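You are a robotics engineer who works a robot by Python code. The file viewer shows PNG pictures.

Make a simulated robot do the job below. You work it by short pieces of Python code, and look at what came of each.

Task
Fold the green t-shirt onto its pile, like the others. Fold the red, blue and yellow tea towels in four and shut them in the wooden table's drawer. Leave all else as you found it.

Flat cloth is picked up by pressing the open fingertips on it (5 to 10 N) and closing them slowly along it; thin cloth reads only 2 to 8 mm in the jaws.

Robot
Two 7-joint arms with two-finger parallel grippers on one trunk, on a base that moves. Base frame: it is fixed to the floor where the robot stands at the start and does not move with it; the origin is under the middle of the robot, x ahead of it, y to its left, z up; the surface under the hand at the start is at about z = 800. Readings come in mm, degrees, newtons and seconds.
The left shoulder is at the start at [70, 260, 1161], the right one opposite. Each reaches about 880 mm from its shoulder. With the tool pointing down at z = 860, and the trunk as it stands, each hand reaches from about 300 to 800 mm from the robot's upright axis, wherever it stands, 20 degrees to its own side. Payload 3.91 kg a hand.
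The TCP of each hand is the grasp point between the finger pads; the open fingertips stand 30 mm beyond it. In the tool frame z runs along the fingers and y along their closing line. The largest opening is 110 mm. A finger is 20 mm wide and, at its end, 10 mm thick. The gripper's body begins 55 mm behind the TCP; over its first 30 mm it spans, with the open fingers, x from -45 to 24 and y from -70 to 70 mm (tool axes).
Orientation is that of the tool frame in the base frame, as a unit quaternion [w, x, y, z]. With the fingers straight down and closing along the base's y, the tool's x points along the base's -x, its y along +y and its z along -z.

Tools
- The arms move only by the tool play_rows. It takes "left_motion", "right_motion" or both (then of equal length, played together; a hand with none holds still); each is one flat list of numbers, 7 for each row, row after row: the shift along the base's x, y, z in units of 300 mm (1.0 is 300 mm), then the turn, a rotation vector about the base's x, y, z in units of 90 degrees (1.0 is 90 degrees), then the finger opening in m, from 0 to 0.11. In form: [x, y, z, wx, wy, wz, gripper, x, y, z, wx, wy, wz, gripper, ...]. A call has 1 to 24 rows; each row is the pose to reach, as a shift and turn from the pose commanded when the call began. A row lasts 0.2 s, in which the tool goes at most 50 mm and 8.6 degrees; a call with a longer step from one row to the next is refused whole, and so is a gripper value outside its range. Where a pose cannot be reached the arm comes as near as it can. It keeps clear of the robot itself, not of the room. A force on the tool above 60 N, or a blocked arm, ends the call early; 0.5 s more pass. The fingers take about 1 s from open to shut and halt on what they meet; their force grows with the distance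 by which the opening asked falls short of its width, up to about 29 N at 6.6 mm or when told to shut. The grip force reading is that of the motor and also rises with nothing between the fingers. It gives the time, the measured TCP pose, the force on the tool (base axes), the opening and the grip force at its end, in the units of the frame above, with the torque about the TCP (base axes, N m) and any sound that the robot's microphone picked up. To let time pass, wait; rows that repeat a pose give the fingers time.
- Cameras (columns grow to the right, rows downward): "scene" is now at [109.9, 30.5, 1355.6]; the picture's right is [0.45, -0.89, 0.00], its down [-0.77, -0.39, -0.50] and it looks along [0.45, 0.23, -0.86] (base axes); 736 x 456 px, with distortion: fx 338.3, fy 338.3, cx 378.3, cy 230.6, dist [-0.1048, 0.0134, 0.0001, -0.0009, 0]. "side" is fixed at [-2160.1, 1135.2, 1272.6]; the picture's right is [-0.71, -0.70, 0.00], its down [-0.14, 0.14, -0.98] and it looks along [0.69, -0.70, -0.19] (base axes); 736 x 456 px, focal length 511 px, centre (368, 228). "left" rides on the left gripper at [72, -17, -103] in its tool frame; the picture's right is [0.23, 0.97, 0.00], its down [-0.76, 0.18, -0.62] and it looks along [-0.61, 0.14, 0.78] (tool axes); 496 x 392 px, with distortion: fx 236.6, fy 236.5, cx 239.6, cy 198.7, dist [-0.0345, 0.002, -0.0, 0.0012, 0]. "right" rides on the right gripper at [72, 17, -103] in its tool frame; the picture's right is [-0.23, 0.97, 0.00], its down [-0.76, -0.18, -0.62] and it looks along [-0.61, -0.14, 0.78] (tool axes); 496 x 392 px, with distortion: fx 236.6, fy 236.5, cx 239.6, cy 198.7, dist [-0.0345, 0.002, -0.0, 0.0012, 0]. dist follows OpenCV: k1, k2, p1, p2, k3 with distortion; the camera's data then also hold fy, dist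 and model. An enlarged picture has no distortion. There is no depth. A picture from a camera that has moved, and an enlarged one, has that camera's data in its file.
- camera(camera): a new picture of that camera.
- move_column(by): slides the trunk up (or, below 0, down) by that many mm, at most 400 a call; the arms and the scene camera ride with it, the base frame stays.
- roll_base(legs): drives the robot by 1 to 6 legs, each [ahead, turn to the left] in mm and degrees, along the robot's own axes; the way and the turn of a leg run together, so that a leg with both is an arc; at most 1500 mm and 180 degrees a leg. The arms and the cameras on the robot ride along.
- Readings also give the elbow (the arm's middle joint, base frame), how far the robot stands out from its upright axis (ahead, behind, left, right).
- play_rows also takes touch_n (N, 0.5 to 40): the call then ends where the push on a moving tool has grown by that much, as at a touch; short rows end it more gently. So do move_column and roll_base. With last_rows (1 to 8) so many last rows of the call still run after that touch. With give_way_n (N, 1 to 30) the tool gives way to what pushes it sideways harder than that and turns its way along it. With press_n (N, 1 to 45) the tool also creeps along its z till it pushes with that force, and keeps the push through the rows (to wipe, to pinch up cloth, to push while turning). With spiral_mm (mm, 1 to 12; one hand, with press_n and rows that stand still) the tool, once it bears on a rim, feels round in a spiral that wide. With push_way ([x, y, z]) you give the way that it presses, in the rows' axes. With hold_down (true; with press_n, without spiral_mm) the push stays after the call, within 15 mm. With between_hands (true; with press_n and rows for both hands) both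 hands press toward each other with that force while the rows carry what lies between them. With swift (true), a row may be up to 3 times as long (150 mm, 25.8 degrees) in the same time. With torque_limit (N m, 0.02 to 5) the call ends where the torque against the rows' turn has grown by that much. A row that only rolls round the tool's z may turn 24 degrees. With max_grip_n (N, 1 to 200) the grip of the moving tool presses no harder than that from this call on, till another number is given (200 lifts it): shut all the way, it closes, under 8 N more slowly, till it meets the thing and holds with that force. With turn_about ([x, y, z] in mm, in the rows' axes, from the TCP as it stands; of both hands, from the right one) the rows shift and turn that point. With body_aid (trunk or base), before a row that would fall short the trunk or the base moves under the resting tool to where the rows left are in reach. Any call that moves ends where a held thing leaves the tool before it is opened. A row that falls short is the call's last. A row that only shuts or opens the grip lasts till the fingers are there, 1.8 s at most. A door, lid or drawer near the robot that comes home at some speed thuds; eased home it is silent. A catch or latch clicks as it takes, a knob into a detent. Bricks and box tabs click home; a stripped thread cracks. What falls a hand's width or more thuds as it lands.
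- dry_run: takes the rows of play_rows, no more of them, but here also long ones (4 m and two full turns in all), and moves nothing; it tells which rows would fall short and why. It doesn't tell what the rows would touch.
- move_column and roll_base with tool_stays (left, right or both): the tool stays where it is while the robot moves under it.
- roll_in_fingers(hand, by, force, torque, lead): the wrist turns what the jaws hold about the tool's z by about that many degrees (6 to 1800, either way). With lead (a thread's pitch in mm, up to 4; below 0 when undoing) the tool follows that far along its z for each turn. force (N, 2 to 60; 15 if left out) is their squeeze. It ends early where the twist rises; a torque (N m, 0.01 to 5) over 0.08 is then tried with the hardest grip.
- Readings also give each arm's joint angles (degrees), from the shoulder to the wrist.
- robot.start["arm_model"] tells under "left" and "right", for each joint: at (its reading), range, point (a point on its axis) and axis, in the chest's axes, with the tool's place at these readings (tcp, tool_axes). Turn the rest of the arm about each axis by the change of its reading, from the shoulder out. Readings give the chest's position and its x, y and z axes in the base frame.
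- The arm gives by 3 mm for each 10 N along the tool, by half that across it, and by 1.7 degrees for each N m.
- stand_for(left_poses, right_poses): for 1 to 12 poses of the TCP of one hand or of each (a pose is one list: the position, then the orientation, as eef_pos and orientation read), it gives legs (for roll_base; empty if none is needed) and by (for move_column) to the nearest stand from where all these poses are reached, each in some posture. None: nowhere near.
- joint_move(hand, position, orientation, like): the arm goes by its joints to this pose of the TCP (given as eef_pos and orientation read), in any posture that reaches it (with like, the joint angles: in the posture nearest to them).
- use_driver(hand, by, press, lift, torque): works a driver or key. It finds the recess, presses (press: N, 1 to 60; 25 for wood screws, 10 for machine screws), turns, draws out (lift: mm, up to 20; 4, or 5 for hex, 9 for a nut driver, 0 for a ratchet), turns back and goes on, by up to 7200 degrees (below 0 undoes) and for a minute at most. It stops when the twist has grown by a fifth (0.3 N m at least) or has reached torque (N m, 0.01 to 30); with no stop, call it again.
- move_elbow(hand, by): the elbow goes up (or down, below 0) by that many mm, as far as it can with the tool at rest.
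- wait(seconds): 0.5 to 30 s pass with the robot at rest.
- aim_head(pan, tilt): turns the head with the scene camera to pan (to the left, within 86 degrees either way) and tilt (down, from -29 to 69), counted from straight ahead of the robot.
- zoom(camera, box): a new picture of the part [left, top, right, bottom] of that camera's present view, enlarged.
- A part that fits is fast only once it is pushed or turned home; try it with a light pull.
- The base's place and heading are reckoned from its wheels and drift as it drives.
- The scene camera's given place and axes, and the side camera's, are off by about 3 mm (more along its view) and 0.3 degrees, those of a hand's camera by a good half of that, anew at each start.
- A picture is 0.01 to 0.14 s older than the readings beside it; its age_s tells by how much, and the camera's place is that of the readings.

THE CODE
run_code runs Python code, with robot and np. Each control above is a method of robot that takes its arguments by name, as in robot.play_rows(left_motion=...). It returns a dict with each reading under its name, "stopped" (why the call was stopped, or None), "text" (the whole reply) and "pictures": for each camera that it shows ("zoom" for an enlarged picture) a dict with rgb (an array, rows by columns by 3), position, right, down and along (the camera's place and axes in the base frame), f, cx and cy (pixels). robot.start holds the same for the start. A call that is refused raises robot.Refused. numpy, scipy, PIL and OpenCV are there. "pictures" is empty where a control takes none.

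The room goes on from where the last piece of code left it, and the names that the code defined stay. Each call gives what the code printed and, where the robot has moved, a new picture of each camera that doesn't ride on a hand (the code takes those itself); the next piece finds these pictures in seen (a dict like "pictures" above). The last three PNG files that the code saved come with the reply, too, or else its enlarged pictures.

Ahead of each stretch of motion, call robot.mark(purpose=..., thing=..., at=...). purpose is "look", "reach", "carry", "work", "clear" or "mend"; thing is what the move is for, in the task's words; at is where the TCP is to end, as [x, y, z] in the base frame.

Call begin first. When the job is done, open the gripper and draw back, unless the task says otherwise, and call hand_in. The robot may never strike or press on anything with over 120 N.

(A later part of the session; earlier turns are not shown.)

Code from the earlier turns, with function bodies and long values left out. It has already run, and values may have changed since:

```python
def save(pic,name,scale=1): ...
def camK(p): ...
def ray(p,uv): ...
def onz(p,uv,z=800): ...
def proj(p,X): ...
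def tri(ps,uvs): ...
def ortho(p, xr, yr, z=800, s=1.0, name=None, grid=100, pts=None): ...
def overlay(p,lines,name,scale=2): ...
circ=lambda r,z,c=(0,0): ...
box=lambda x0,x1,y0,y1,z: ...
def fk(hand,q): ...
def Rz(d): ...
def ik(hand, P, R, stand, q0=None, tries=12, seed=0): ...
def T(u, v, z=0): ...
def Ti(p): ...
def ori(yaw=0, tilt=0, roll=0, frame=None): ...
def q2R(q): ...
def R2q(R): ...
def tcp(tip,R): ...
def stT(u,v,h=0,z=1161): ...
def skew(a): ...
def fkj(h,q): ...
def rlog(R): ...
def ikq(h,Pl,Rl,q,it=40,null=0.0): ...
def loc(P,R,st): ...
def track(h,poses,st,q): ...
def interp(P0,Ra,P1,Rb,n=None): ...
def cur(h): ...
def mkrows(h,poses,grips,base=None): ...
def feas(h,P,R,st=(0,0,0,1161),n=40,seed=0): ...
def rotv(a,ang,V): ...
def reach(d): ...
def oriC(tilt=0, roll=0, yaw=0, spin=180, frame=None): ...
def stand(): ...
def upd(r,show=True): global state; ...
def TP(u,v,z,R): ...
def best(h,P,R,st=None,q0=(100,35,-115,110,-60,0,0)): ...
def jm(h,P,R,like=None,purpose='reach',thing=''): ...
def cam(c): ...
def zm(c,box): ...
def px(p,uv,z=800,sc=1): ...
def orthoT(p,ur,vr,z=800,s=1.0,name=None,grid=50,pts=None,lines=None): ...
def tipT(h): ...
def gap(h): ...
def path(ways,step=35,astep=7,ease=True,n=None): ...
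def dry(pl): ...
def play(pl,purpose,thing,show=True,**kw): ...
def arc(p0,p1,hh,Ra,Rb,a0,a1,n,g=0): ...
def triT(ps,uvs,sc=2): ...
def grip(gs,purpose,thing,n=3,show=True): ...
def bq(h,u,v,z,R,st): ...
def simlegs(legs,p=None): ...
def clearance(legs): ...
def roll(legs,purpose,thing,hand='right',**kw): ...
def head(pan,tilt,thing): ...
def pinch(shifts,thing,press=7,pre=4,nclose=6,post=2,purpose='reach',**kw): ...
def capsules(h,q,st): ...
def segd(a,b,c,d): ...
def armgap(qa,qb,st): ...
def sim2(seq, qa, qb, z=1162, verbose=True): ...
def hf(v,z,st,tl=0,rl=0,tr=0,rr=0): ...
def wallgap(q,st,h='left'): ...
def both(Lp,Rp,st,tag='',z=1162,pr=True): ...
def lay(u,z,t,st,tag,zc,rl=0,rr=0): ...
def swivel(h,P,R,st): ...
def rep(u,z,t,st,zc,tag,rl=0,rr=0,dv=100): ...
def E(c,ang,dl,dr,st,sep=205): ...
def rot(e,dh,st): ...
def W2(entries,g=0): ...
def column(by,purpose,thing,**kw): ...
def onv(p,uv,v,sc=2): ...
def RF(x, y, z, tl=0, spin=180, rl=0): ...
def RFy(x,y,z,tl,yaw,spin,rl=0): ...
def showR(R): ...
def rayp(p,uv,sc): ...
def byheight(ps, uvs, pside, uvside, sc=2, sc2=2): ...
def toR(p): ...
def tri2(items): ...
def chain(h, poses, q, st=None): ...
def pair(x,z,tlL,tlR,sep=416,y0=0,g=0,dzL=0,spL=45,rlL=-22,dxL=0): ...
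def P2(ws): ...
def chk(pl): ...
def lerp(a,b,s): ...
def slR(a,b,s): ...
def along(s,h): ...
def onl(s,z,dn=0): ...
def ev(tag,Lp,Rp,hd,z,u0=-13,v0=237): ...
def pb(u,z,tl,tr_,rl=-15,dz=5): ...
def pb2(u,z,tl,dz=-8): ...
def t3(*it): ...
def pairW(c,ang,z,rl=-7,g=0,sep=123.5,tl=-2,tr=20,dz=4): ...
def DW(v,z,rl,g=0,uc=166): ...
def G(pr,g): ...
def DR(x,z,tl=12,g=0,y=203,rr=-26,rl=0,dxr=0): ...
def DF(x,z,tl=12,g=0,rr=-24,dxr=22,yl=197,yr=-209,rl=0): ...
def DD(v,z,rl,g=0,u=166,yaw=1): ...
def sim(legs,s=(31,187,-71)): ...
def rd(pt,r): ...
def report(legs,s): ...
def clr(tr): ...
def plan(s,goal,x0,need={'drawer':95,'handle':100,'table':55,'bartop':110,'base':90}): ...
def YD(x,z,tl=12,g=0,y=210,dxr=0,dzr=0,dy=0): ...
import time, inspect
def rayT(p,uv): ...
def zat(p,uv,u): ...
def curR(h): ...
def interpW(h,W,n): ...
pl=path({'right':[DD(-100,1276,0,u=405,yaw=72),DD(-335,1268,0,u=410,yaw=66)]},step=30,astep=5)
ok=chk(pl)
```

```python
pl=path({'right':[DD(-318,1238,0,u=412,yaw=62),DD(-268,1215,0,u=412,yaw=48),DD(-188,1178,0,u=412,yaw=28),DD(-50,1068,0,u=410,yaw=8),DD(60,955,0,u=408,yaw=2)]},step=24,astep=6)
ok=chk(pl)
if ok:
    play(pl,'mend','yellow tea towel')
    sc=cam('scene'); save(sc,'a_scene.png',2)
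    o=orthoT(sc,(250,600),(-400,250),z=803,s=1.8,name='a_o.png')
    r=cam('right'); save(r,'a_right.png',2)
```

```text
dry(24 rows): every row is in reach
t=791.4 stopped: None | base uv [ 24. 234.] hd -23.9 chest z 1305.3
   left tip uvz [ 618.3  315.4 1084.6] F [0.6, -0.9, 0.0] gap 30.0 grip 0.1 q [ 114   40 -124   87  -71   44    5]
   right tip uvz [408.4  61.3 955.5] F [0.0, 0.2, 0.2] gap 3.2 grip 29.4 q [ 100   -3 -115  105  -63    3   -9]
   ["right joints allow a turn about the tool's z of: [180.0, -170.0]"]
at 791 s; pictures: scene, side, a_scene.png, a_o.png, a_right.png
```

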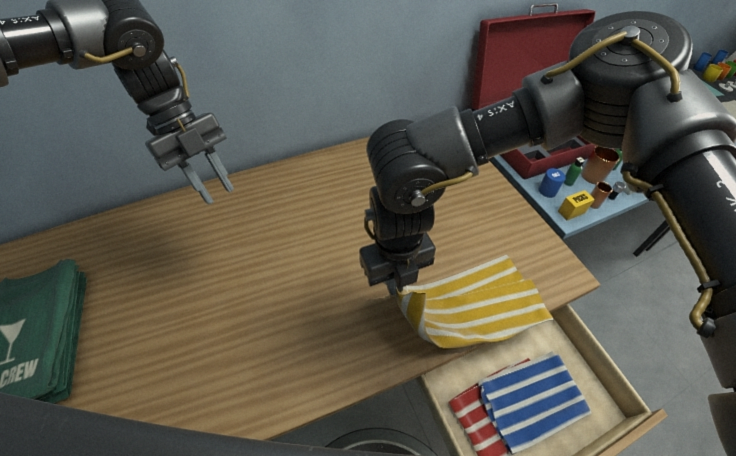

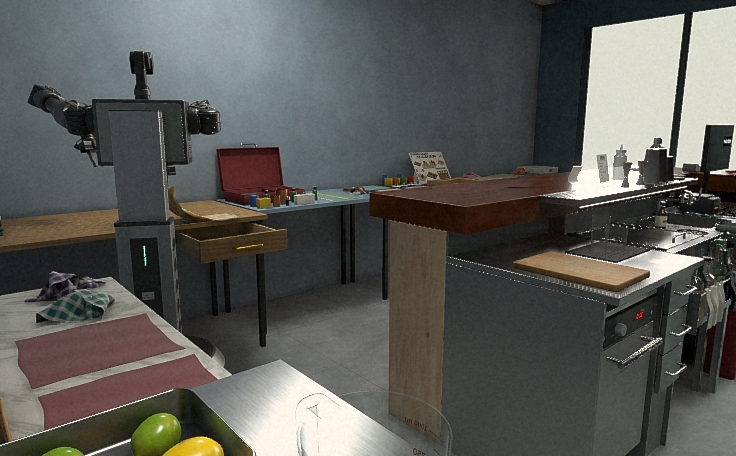

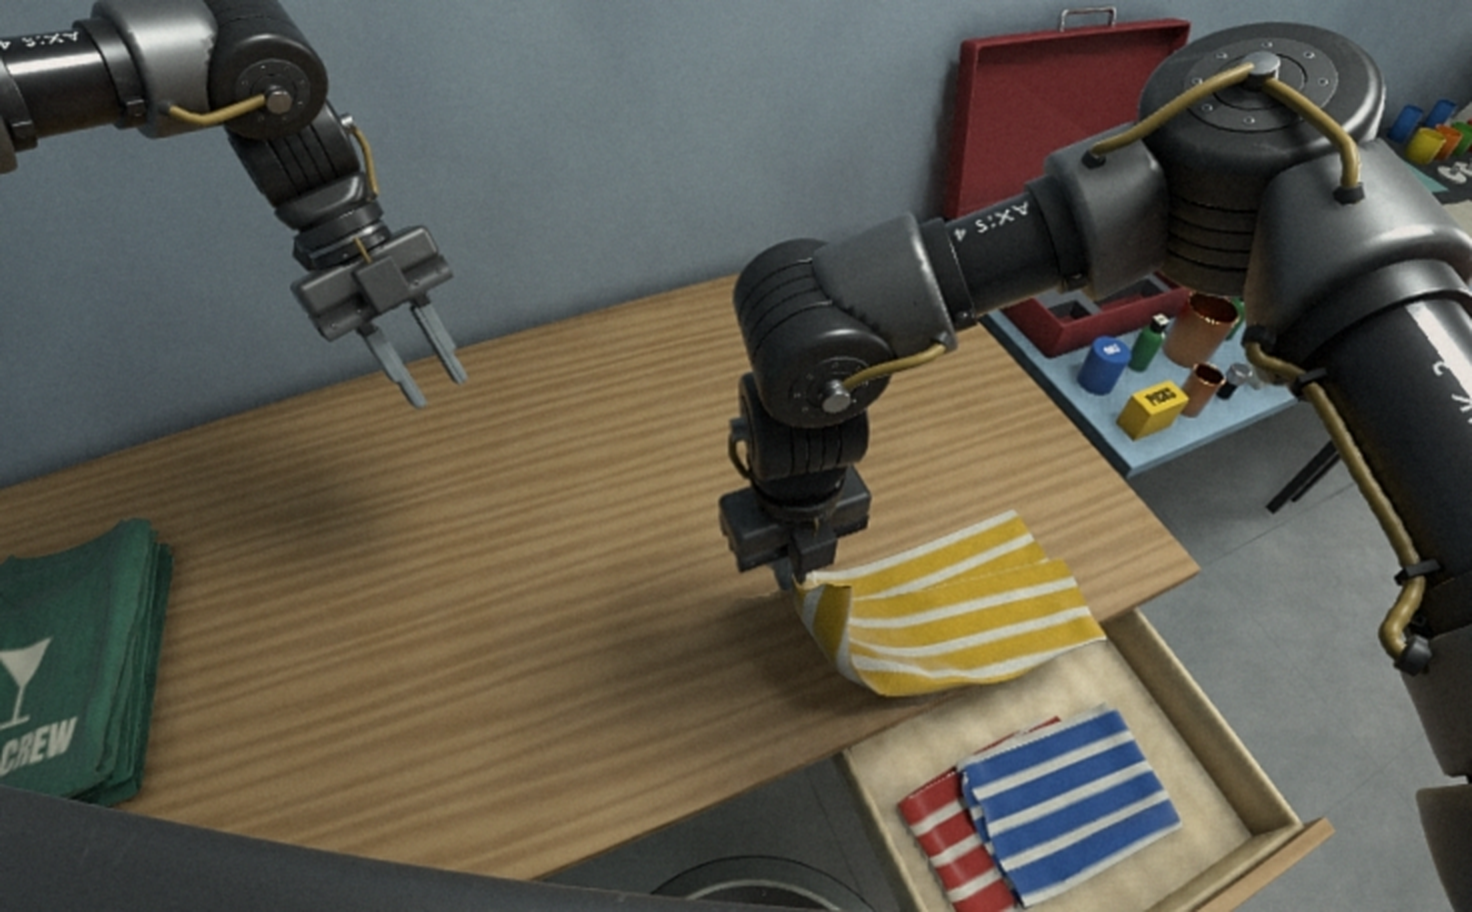

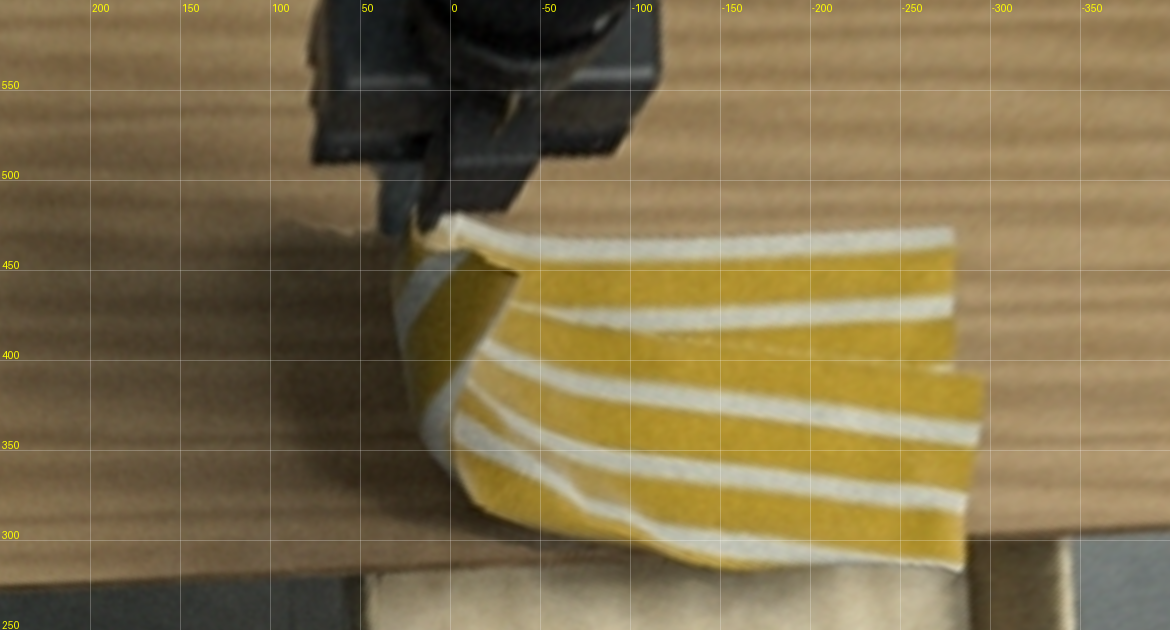

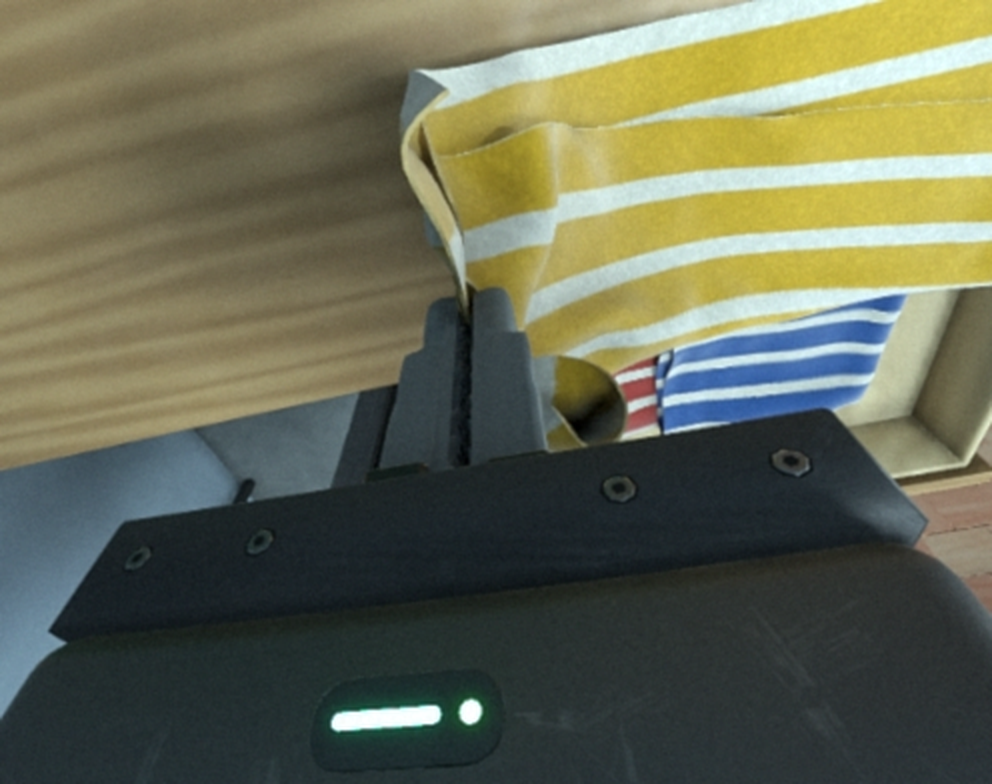

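```python
pl=path({'right':[DD(120,890,0,u=418,yaw=2),DD(168,835,0,u=425,yaw=2),DD(182,816,0,u=427,yaw=2)]},step=18,astep=6)
ok=chk(pl)
if ok:
    play(pl,'mend','yellow tea towel')
    sc=cam('scene')
    o=orthoT(sc,(250,600),(-400,250),z=803,s=1.8,name='a_o.png')
    r=cam('right'); save(r,'a_right.png',2)
    l=cam('left'); save(l,'a_left.png',2)
```

```text
dry(13 rows): every row is in reach
t=794.9 stopped: None | base uv [ 24. 234.] hd -23.9 chest z 1304.2
   left tip uvz [ 618.2  315.5 1084.7] F [0.7, -1.0, 0.0] gap 30.0 grip 0.0 q [ 114   40 -124   87  -71   44    5]
   right tip uvz [427.3 181.6 815.1] F [0.1, 0.3, 1.0] gap 3.2 grip 28.8 q [  76  -21 -116   73  -66   -6  -20]
   ["right joints allow a turn about the tool's z of: [200.0, -150.0]"]
at 795 s; pictures: scene, side, a_o.png, a_right.png, a_left.png
```

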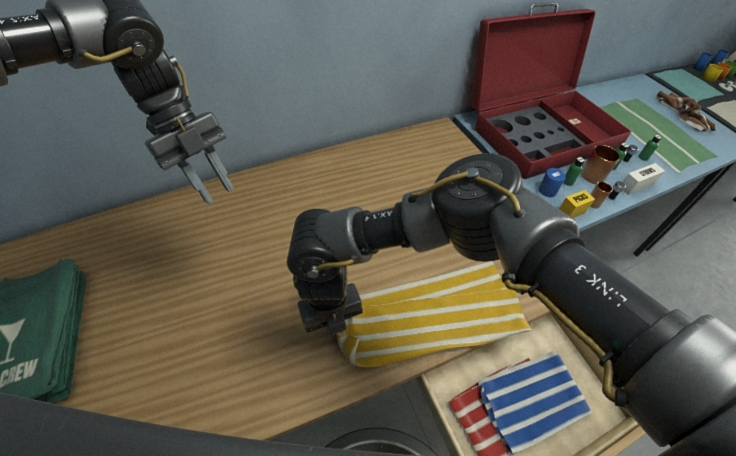

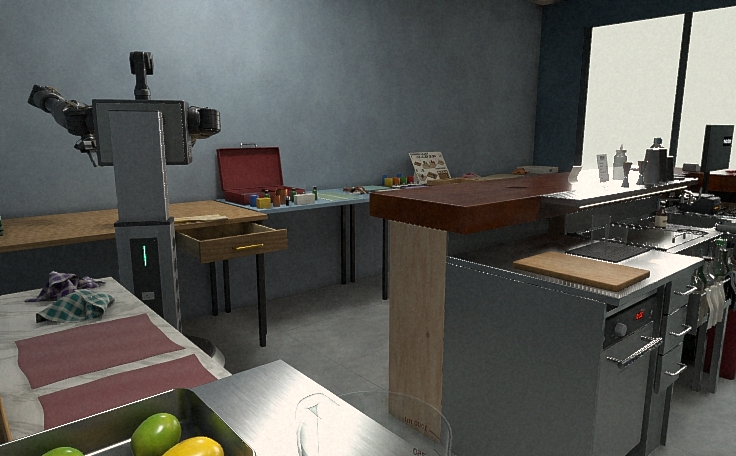

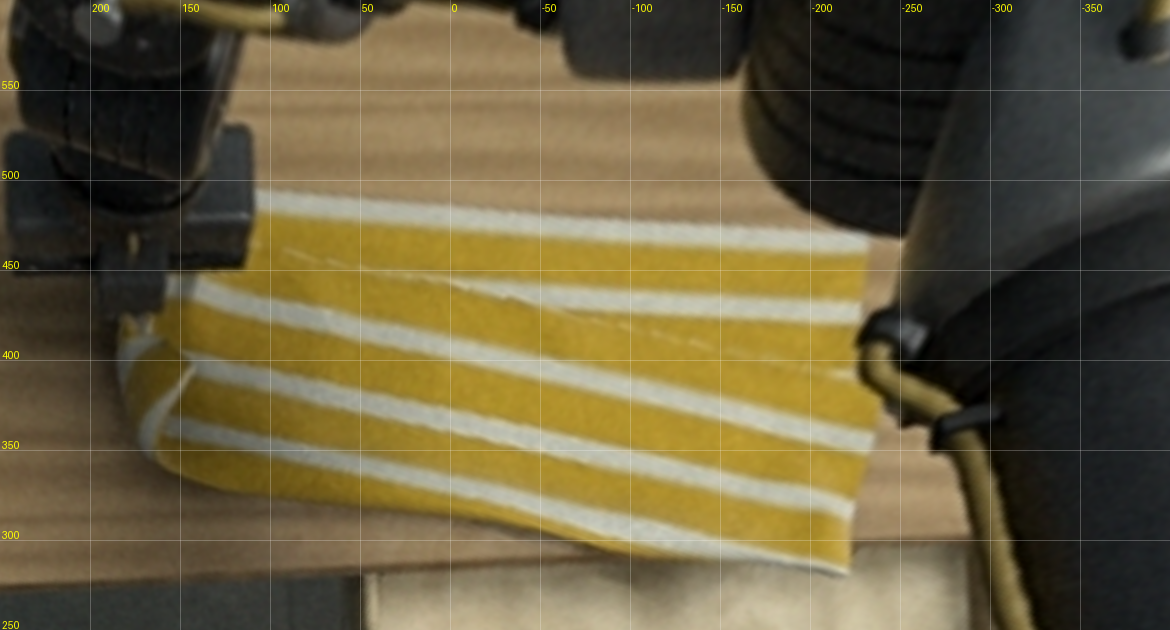

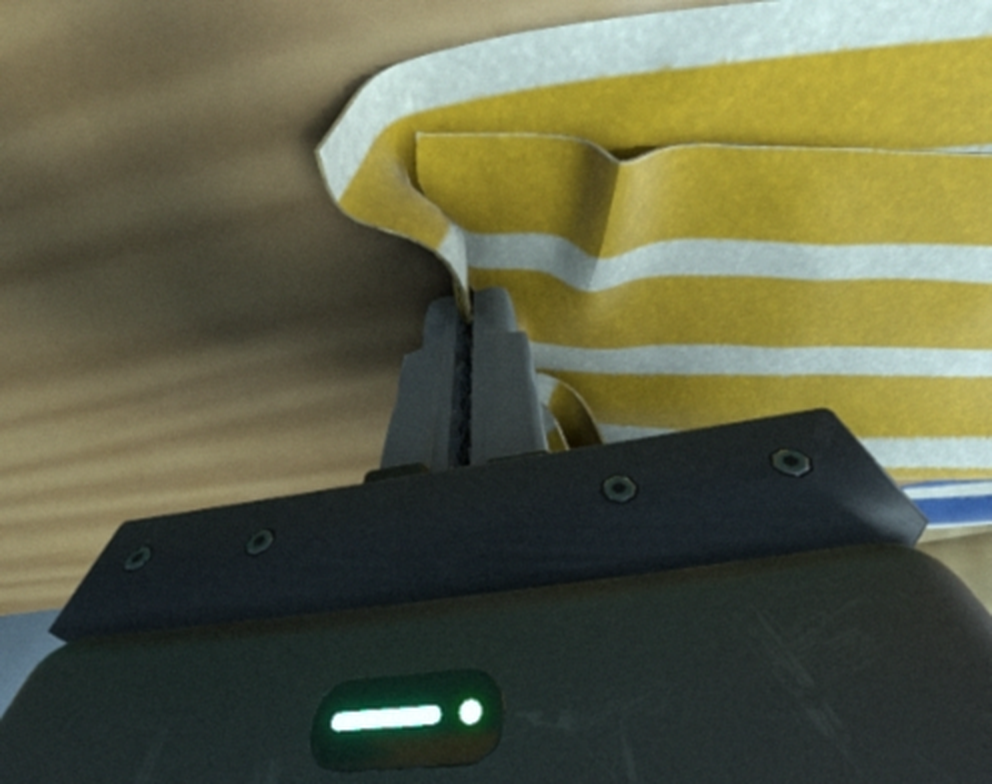

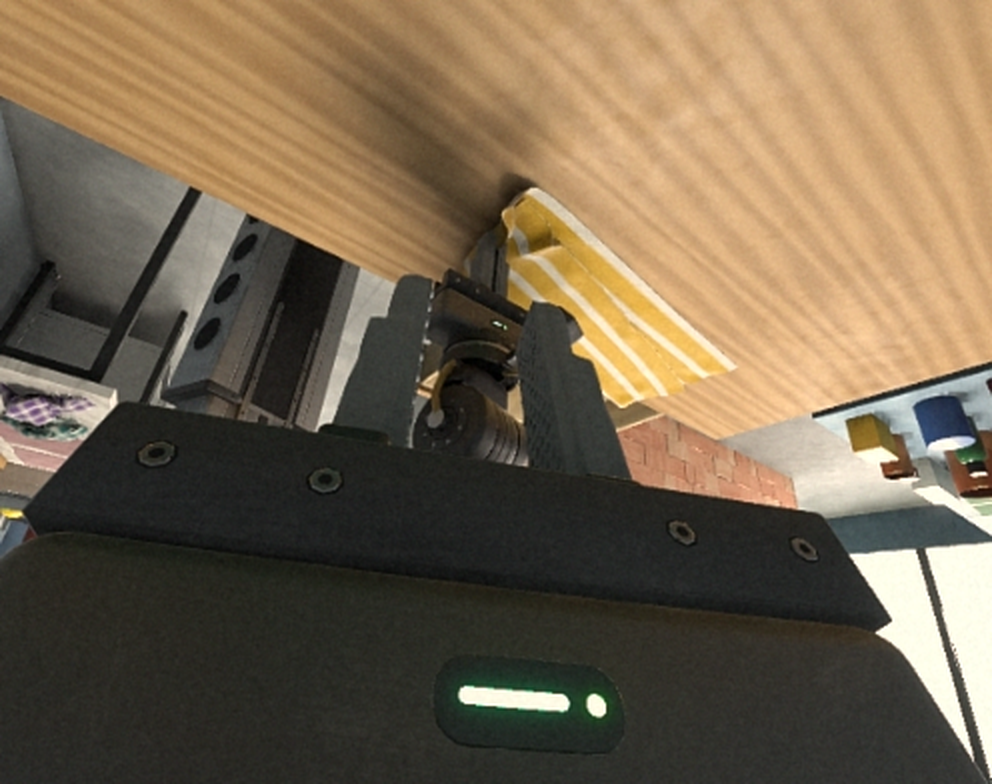

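```python
pl=path({'right':[DD(187,813,1,g=24,u=427,yaw=2),DD(204,811,4,g=26,u=425,yaw=2),DD(230,812,9,g=26,u=421,yaw=2),DD(232,850,10,g=26,u=420,yaw=2),DD(150,930,6,g=30,u=420,yaw=2),DD(-40,990,0,g=34,u=410,yaw=0)]},step=22,astep=6)
ok=chk(pl)
if ok:
    play(pl,'mend','yellow tea towel')
    sc=cam('scene')
    o=orthoT(sc,(250,600),(-350,300),z=803,s=1.8,name='a_o.png')
    r=cam('right'); save(r,'a_right.png',2)
    o=orthoT(r,(250,600),(-350,300),z=803,s=1.8,name='a_o2.png')
```

```text
dry(21 rows): every row is in reach
t=799.4 stopped: None | base uv [ 24. 234.] hd -23.9 chest z 1303.2
   left tip uvz [ 618.1  315.2 1084.8] F [0.6, -1.0, 0.0] gap 30.0 grip 0.0 q [ 114   40 -124   87  -71   44    5]
   right tip uvz [409.9 -40.5 990.1] F [0.2, 0.2, 0.6] gap 32.0 grip 0.1 q [ 100   13 -109  109  -71    4  -19]
   ["right joints allow a turn about the tool's z of: [190.0, -160.0]"]
at 799 s; pictures: scene, side, a_o.png, a_right.png, a_o2.png
```

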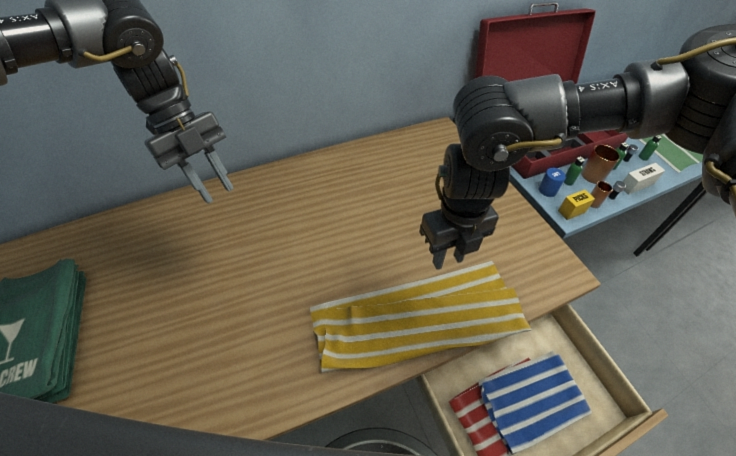

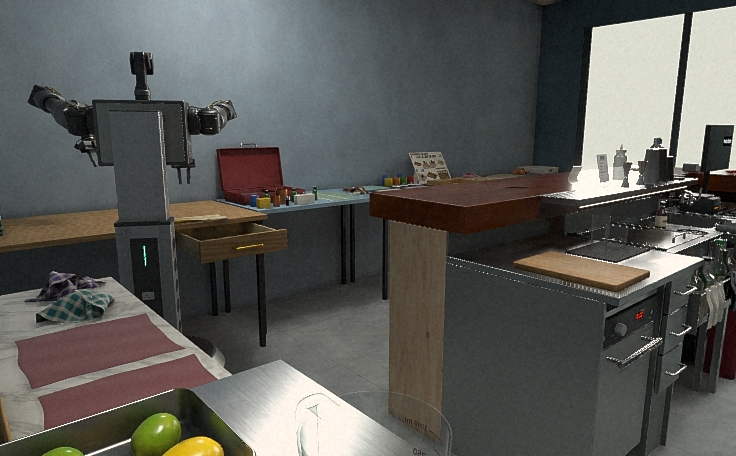

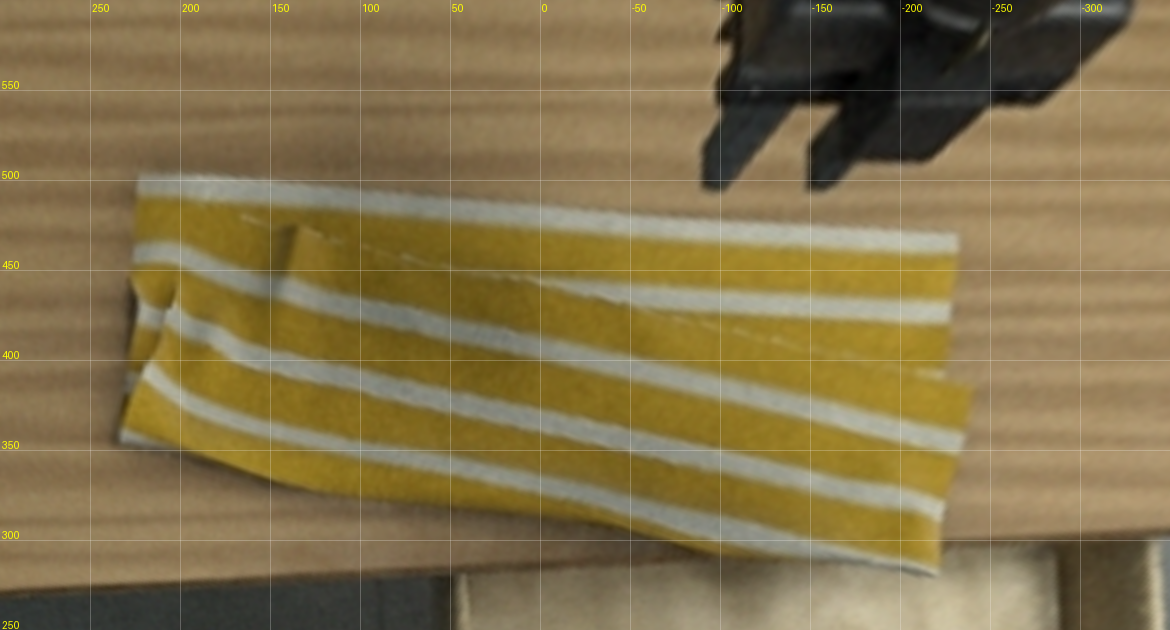

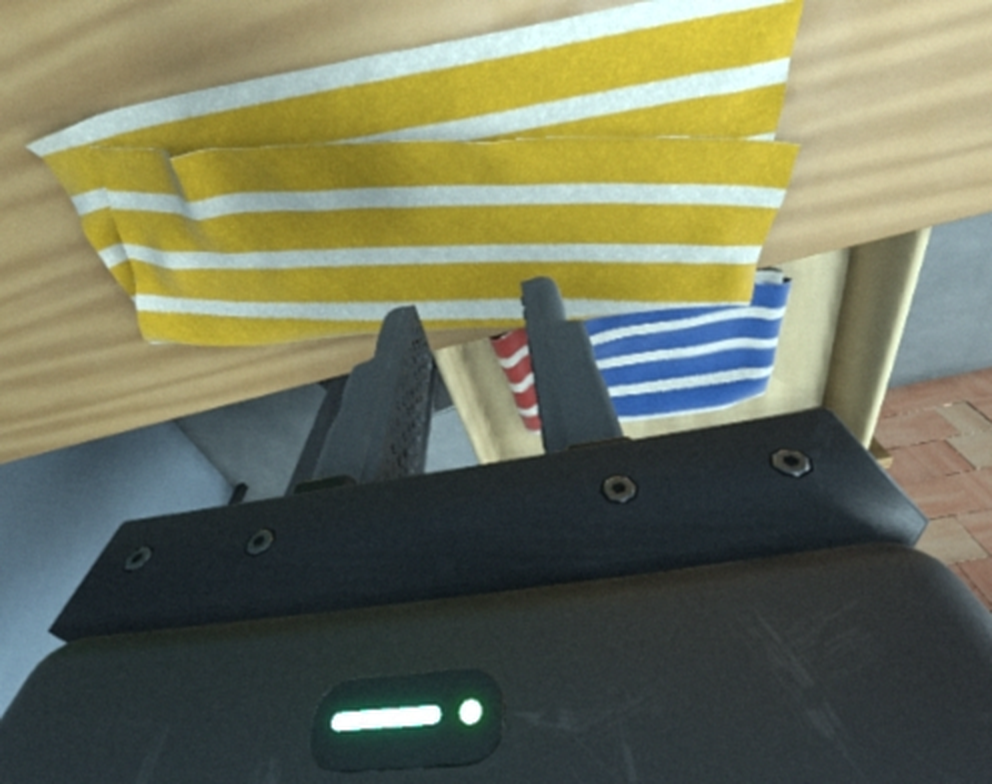

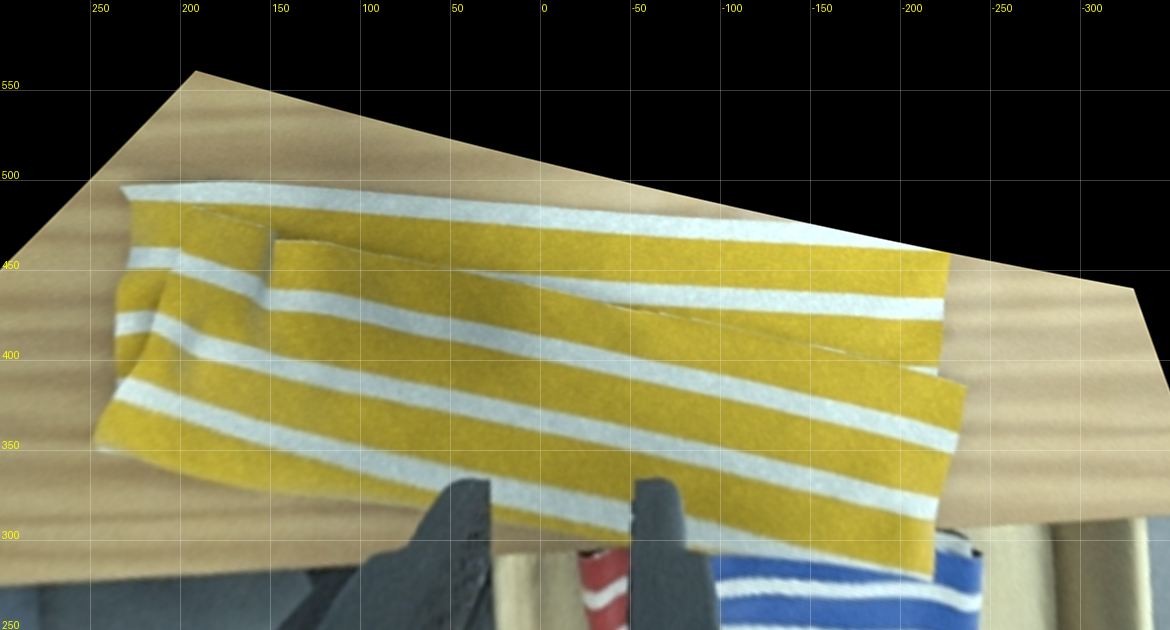

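```python
pl=path({'right':[DD(-160,930,0,g=44,u=388,yaw=-55),DD(-234,852,0,g=52,u=372,yaw=-95)]},step=30,astep=8)
ok=chk(pl)
if ok:
    play(pl,'mend','yellow tea towel')
    r=cam('right'); save(r,'a_right.png',2)
    o=orthoT(r,(270,500),(-290,-160),z=802.5,s=4,name='a_o2.png',grid=10)
```

```text
dry(14 rows): every row is in reach
t=802.6 stopped: None | base uv [ 24. 234.] hd -23.9 chest z 1304.1
   left tip uvz [ 618.2  315.2 1084.8] F [0.6, -0.9, 0.3] gap 30.0 grip 0.1 q [ 114   40 -124   87  -71   44    5]
   right tip uvz [ 371.8 -233.8  852. ] F [-0.1, 0.2, 0.6] gap 51.6 grip 0.0 q [  83   36 -112   94  -64   -7   38]
   ["right joints allow a turn about the tool's z of: [140.0, -220.0]"]
at 803 s; pictures: scene, side, a_right.png, a_o2.png
```

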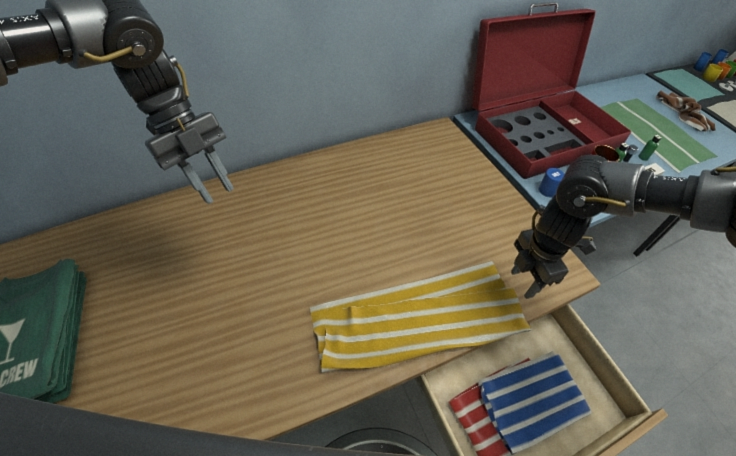

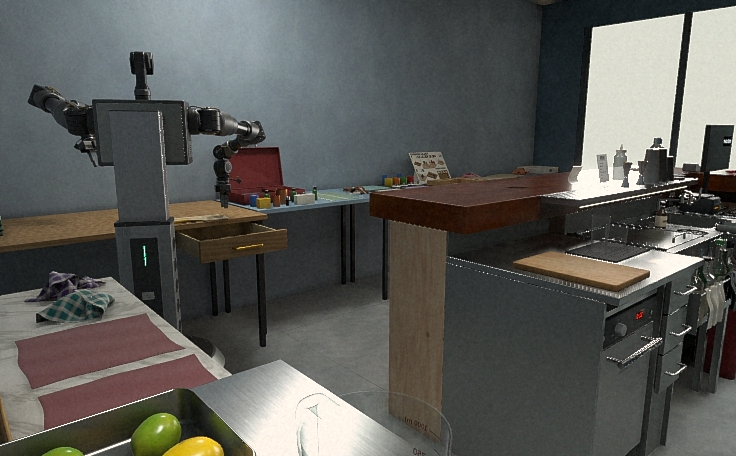

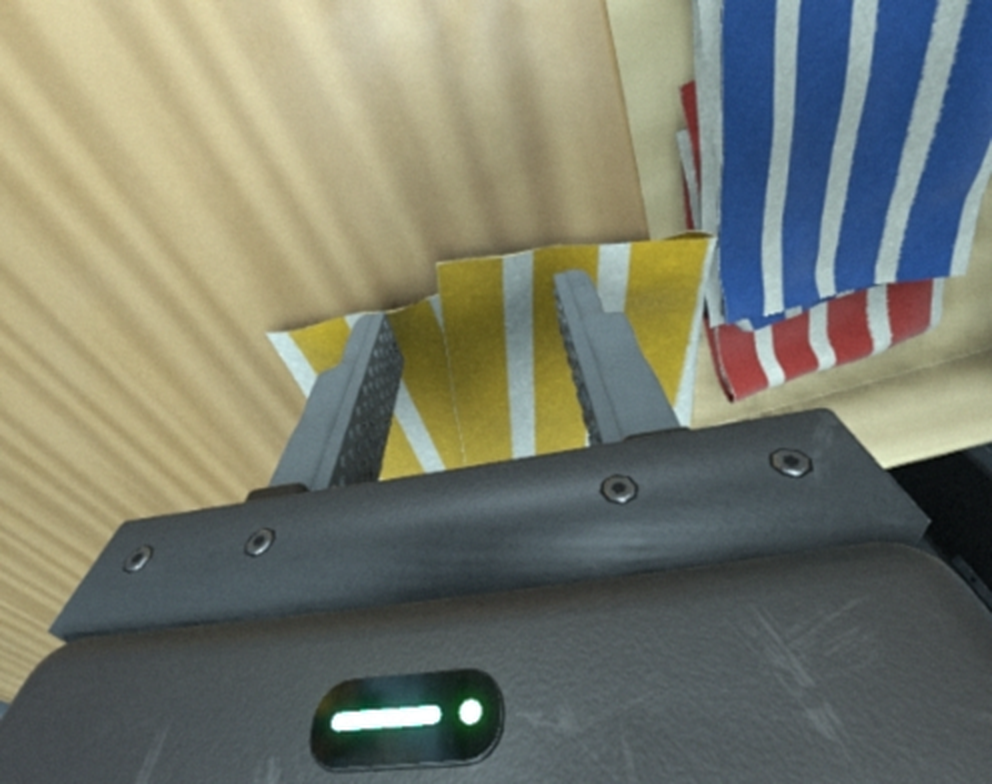

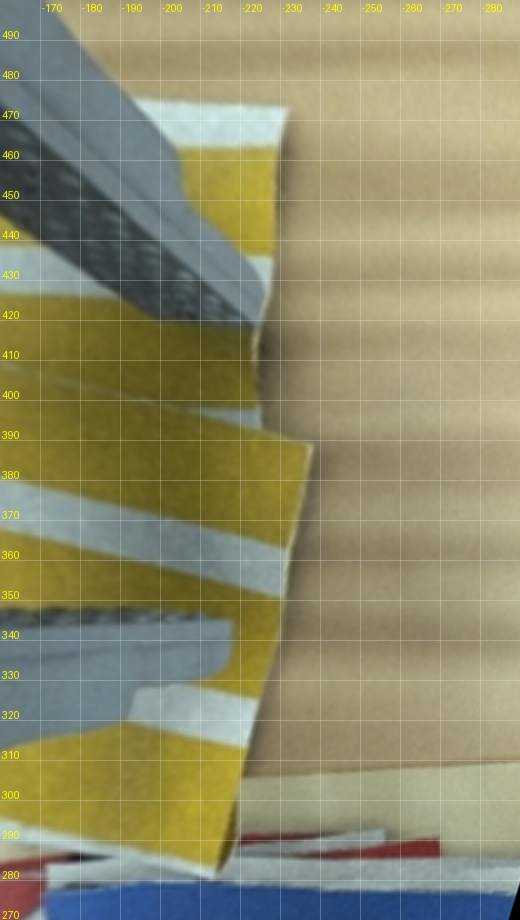

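```python
Rp=oriC(0,-1.8,-95,180)
pl=path({'right':[(np.array([369.,-234.6,809]),Rp,50)]},step=16,astep=6)
if chk(pl):
    play(pl,'mend','yellow tea towel',show=False)
    pinch({'right':(-22,2)},'yellow tea towel',press=7,nclose=7,purpose='mend')
    p=tipT('right'); print(p)
    pl=path({'right':[(np.array([p[0]+4,p[1],818]),Rp,0),(np.array([p[0]+22,p[1]+1,838]),Rp,0)]},step=10,astep=6)
    play(pl,'mend','yellow tea towel')
    r=cam('right'); save(r,'a_right.png',2)
    z1=zm('scene',[440,220,600,350]); save(z1,'a_z1.png',1)
```

```text
dry(5 rows): every row is in reach
t=806.6 stopped: None | base uv [ 24. 234.] hd -23.9 chest z 1304.2
   left tip uvz [ 618.   315.7 1084.8] F [0.7, -0.9, 0.2] gap 30.0 grip 0.0 q [ 114   40 -124   87  -71   44    5]
   right tip uvz [ 348.1 -232.4  802.3] F [1.6, -0.9, 8.1] gap 2.0 grip 26.8 q [  77   36 -114   92  -61  -11   36]
   ["right joints allow a turn about the tool's z of: [140.0, -220.0]"]
[ 348.14481095 -232.37576291  802.30876151]
t=808.3 stopped: None | base uv [ 24. 234.] hd -23.9 chest z 1304.1
   left tip uvz [ 618.2  315.2 1084.8] F [0.5, -0.9, 0.0] gap 30.0 grip 0.1 q [ 114   40 -124   87  -71   44    5]
   right tip uvz [ 369.3 -231.9  835.8] F [0.0, 0.2, 0.5] gap 2.0 grip 28.1 q [  81   34 -112   90  -65   -6   37]
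   ["right joints allow a turn about the tool's z of: [140.0, -220.0]"]
at 808 s; pictures: scene, side, a_right.png, a_z1.png
```

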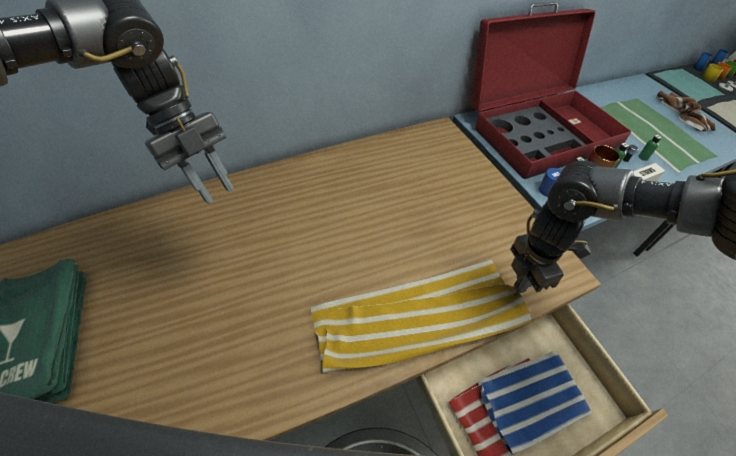

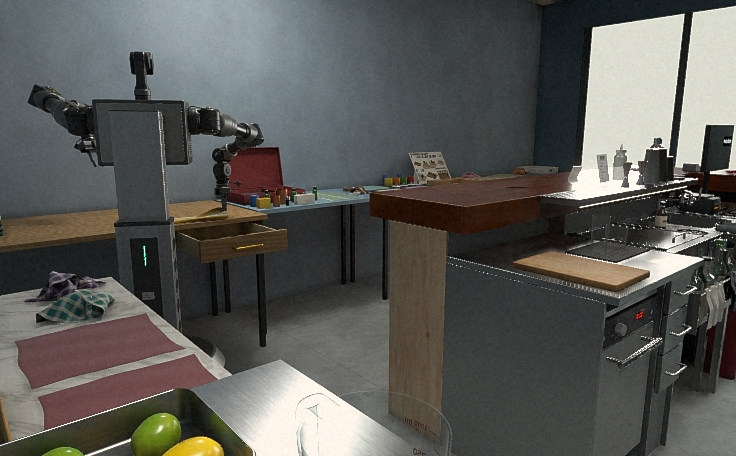

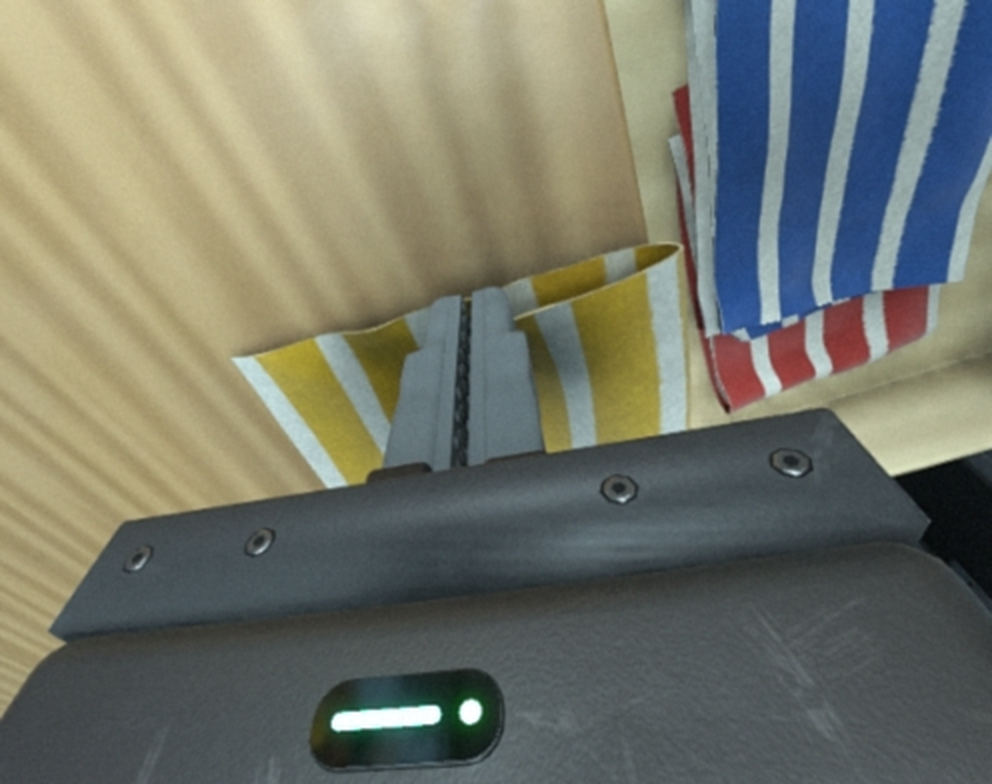

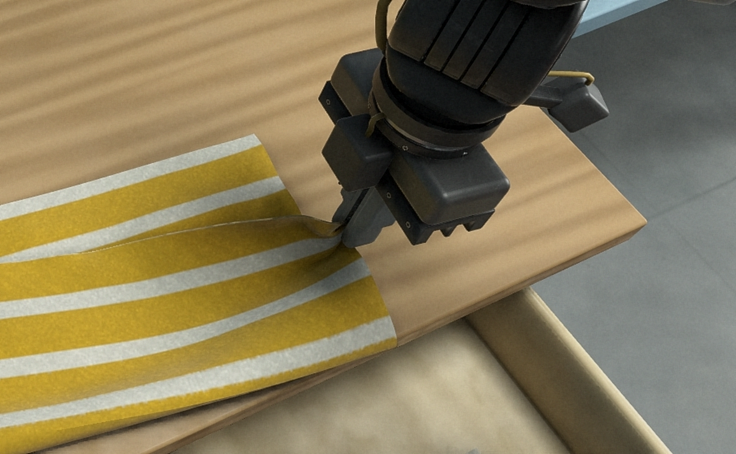

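```python
print(px(r,[(232,358),(315,338),(680,245)],802,2).round(1), px(z1,[(257,135),(397,343)],802,1).round(1))
pl=path({'right':[(np.array([398.,-229,836]),Rp,0),(np.array([420.,-229,822]),oriC(0,0,-93,180),0)]},step=8,astep=6)
if chk(pl):
    play(pl,'mend','yellow tea towel')
    r=cam('right'); save(r,'a_right.png',2)
    z1=zm('scene',[440,220,600,350]); save(z1,'a_z1.png',1)
    sc=cam('scene'); o=orthoT(sc,(250,600),(-350,300),z=803,s=1.8,name='a_o.png')
```

```text
[[ 476.7 -231.9  802. ]
 [ 439.4 -228.6  802. ]
 [ 294.6 -219.1  802. ]] [[ 470.7 -234.8  802. ]
 [ 297.1 -233.9  802. ]]
dry(9 rows): every row is in reach
t=810.5 stopped: None | base uv [ 24. 234.] hd -23.9 chest z 1304.1
   left tip uvz [ 618.1  315.1 1084.8] F [0.6, -1.0, 0.1] gap 30.0 grip 0.1 q [ 114   40 -124   87  -71   44    5]
   right tip uvz [ 420.3 -228.5  821.7] F [0.0, 0.4, 0.6] gap 2.0 grip 27.5 q [  79   28 -112   79  -62   -4   31]
   ["right joints allow a turn about the tool's z of: [150.0, -220.0]"]
at 811 s; pictures: scene, side, a_right.png, a_z1.png, a_o.png
```

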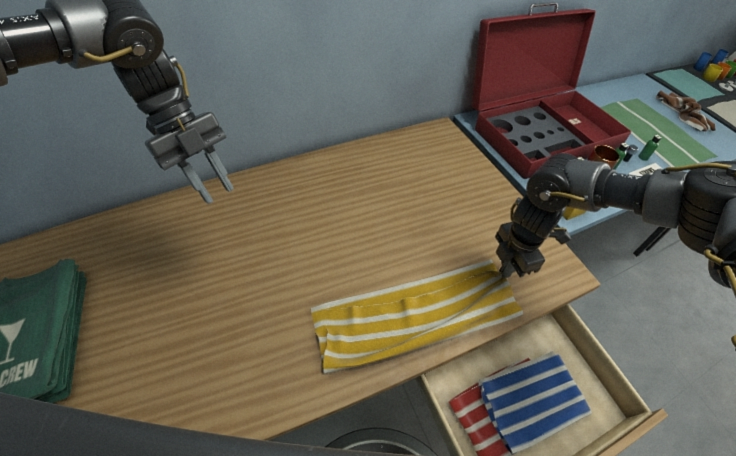

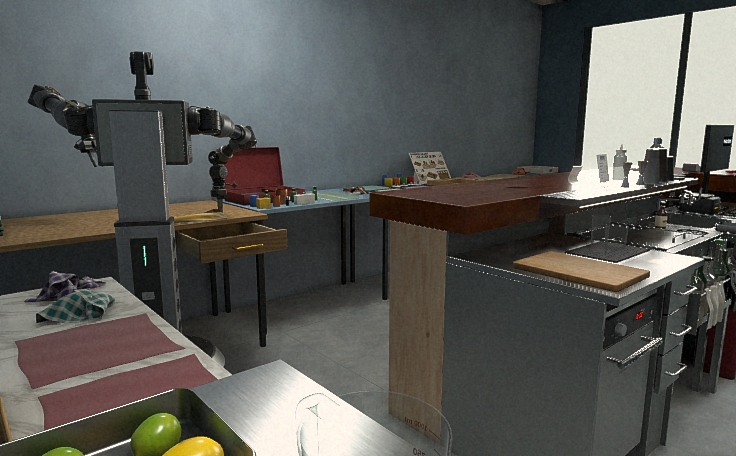

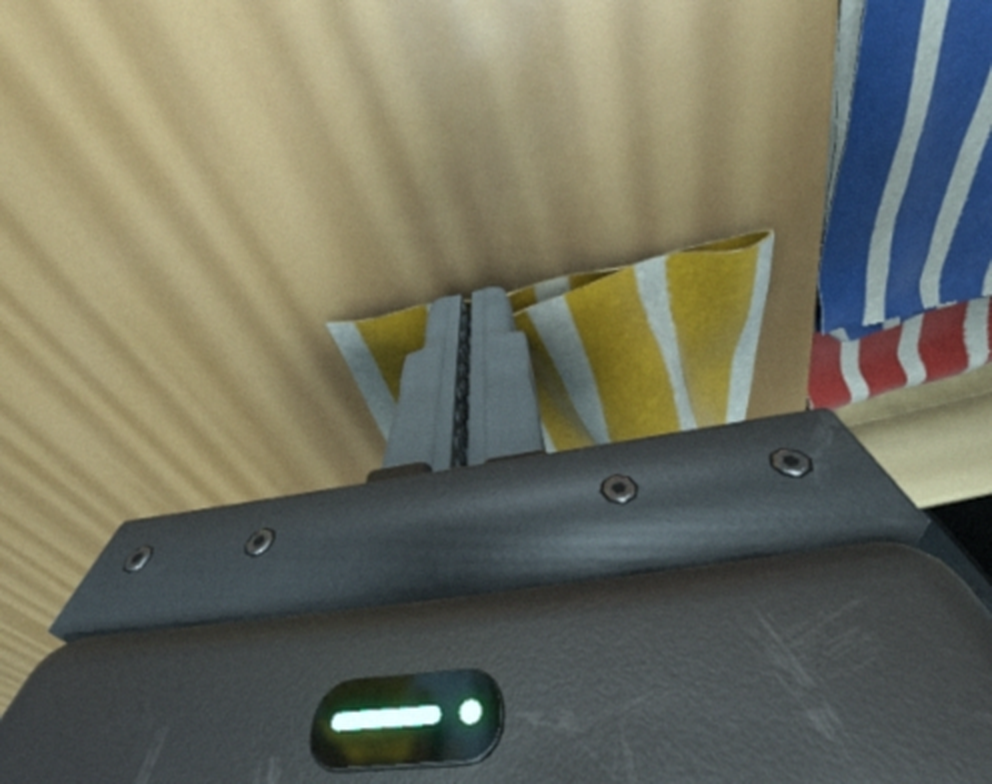

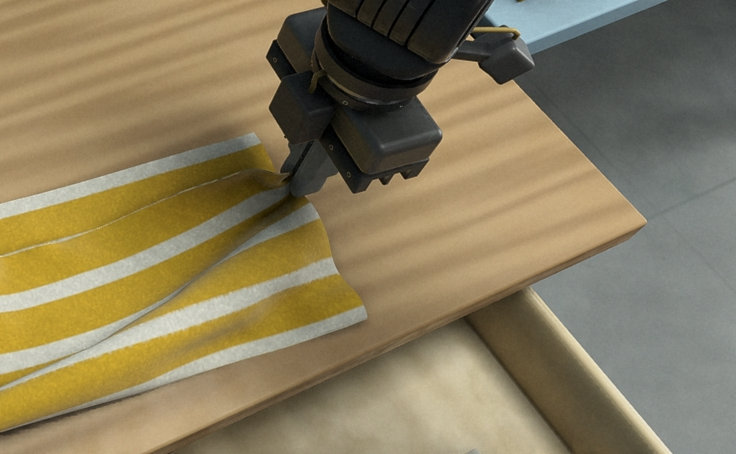

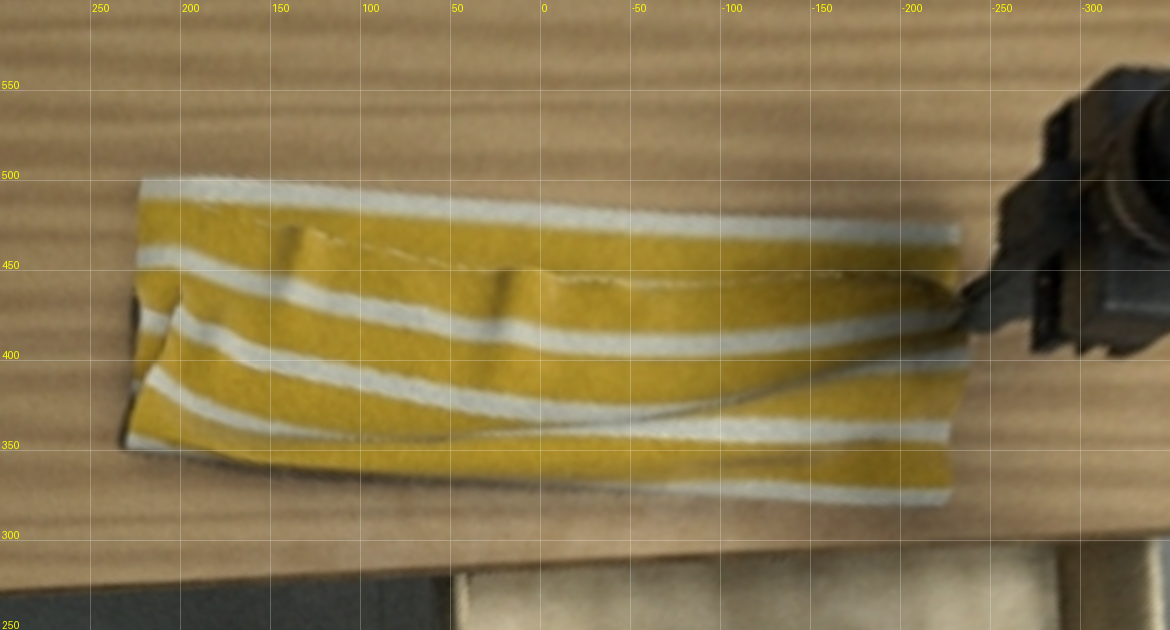

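```python
R0=oriC(0,0,-93,180)
pl=path({'right':[(np.array([433.,-230,809]),R0,0),(np.array([434.,-230,807]),R0,0),(np.array([450.,-231,807]),R0,30),(np.array([470.,-232,808]),R0,44),(np.array([478.,-234,840]),R0,46),DD(-228,900,0,g=46,u=425,yaw=-45),DD(-218,880,3,g=46,u=400,yaw=-3)]},step=14,astep=8)
if chk(pl):
    play(pl,'mend','yellow tea towel')
    r=cam('right'); save(r,'a_right.png',2)
    o=orthoT(r,(290,510),(-280,-60),z=803,s=4,name='a_o2.png',grid=20)
    sc=cam('scene'); o=orthoT(sc,(250,600),(-350,300),z=803,s=1.8,name='a_o.png')
```

```text
dry(20 rows): every row is in reach
t=814.8 stopped: None | base uv [ 24. 234.] hd -23.9 chest z 1306.7
   left tip uvz [ 618.2  315.2 1084.7] F [0.5, -1.1, -0.2] gap 30.0 grip 0.0 q [ 114   40 -124   87  -71   44    5]
   right tip uvz [ 399.8 -218.5  880.1] F [0.4, -0.1, 0.8] gap 46.0 grip 0.0 q [  93   31 -125   93  -54    3  -50]
   ["right joints allow a turn about the tool's z of: [230.0, -130.0]"]
at 815 s; pictures: scene, side, a_right.png, a_o2.png, a_o.png
```

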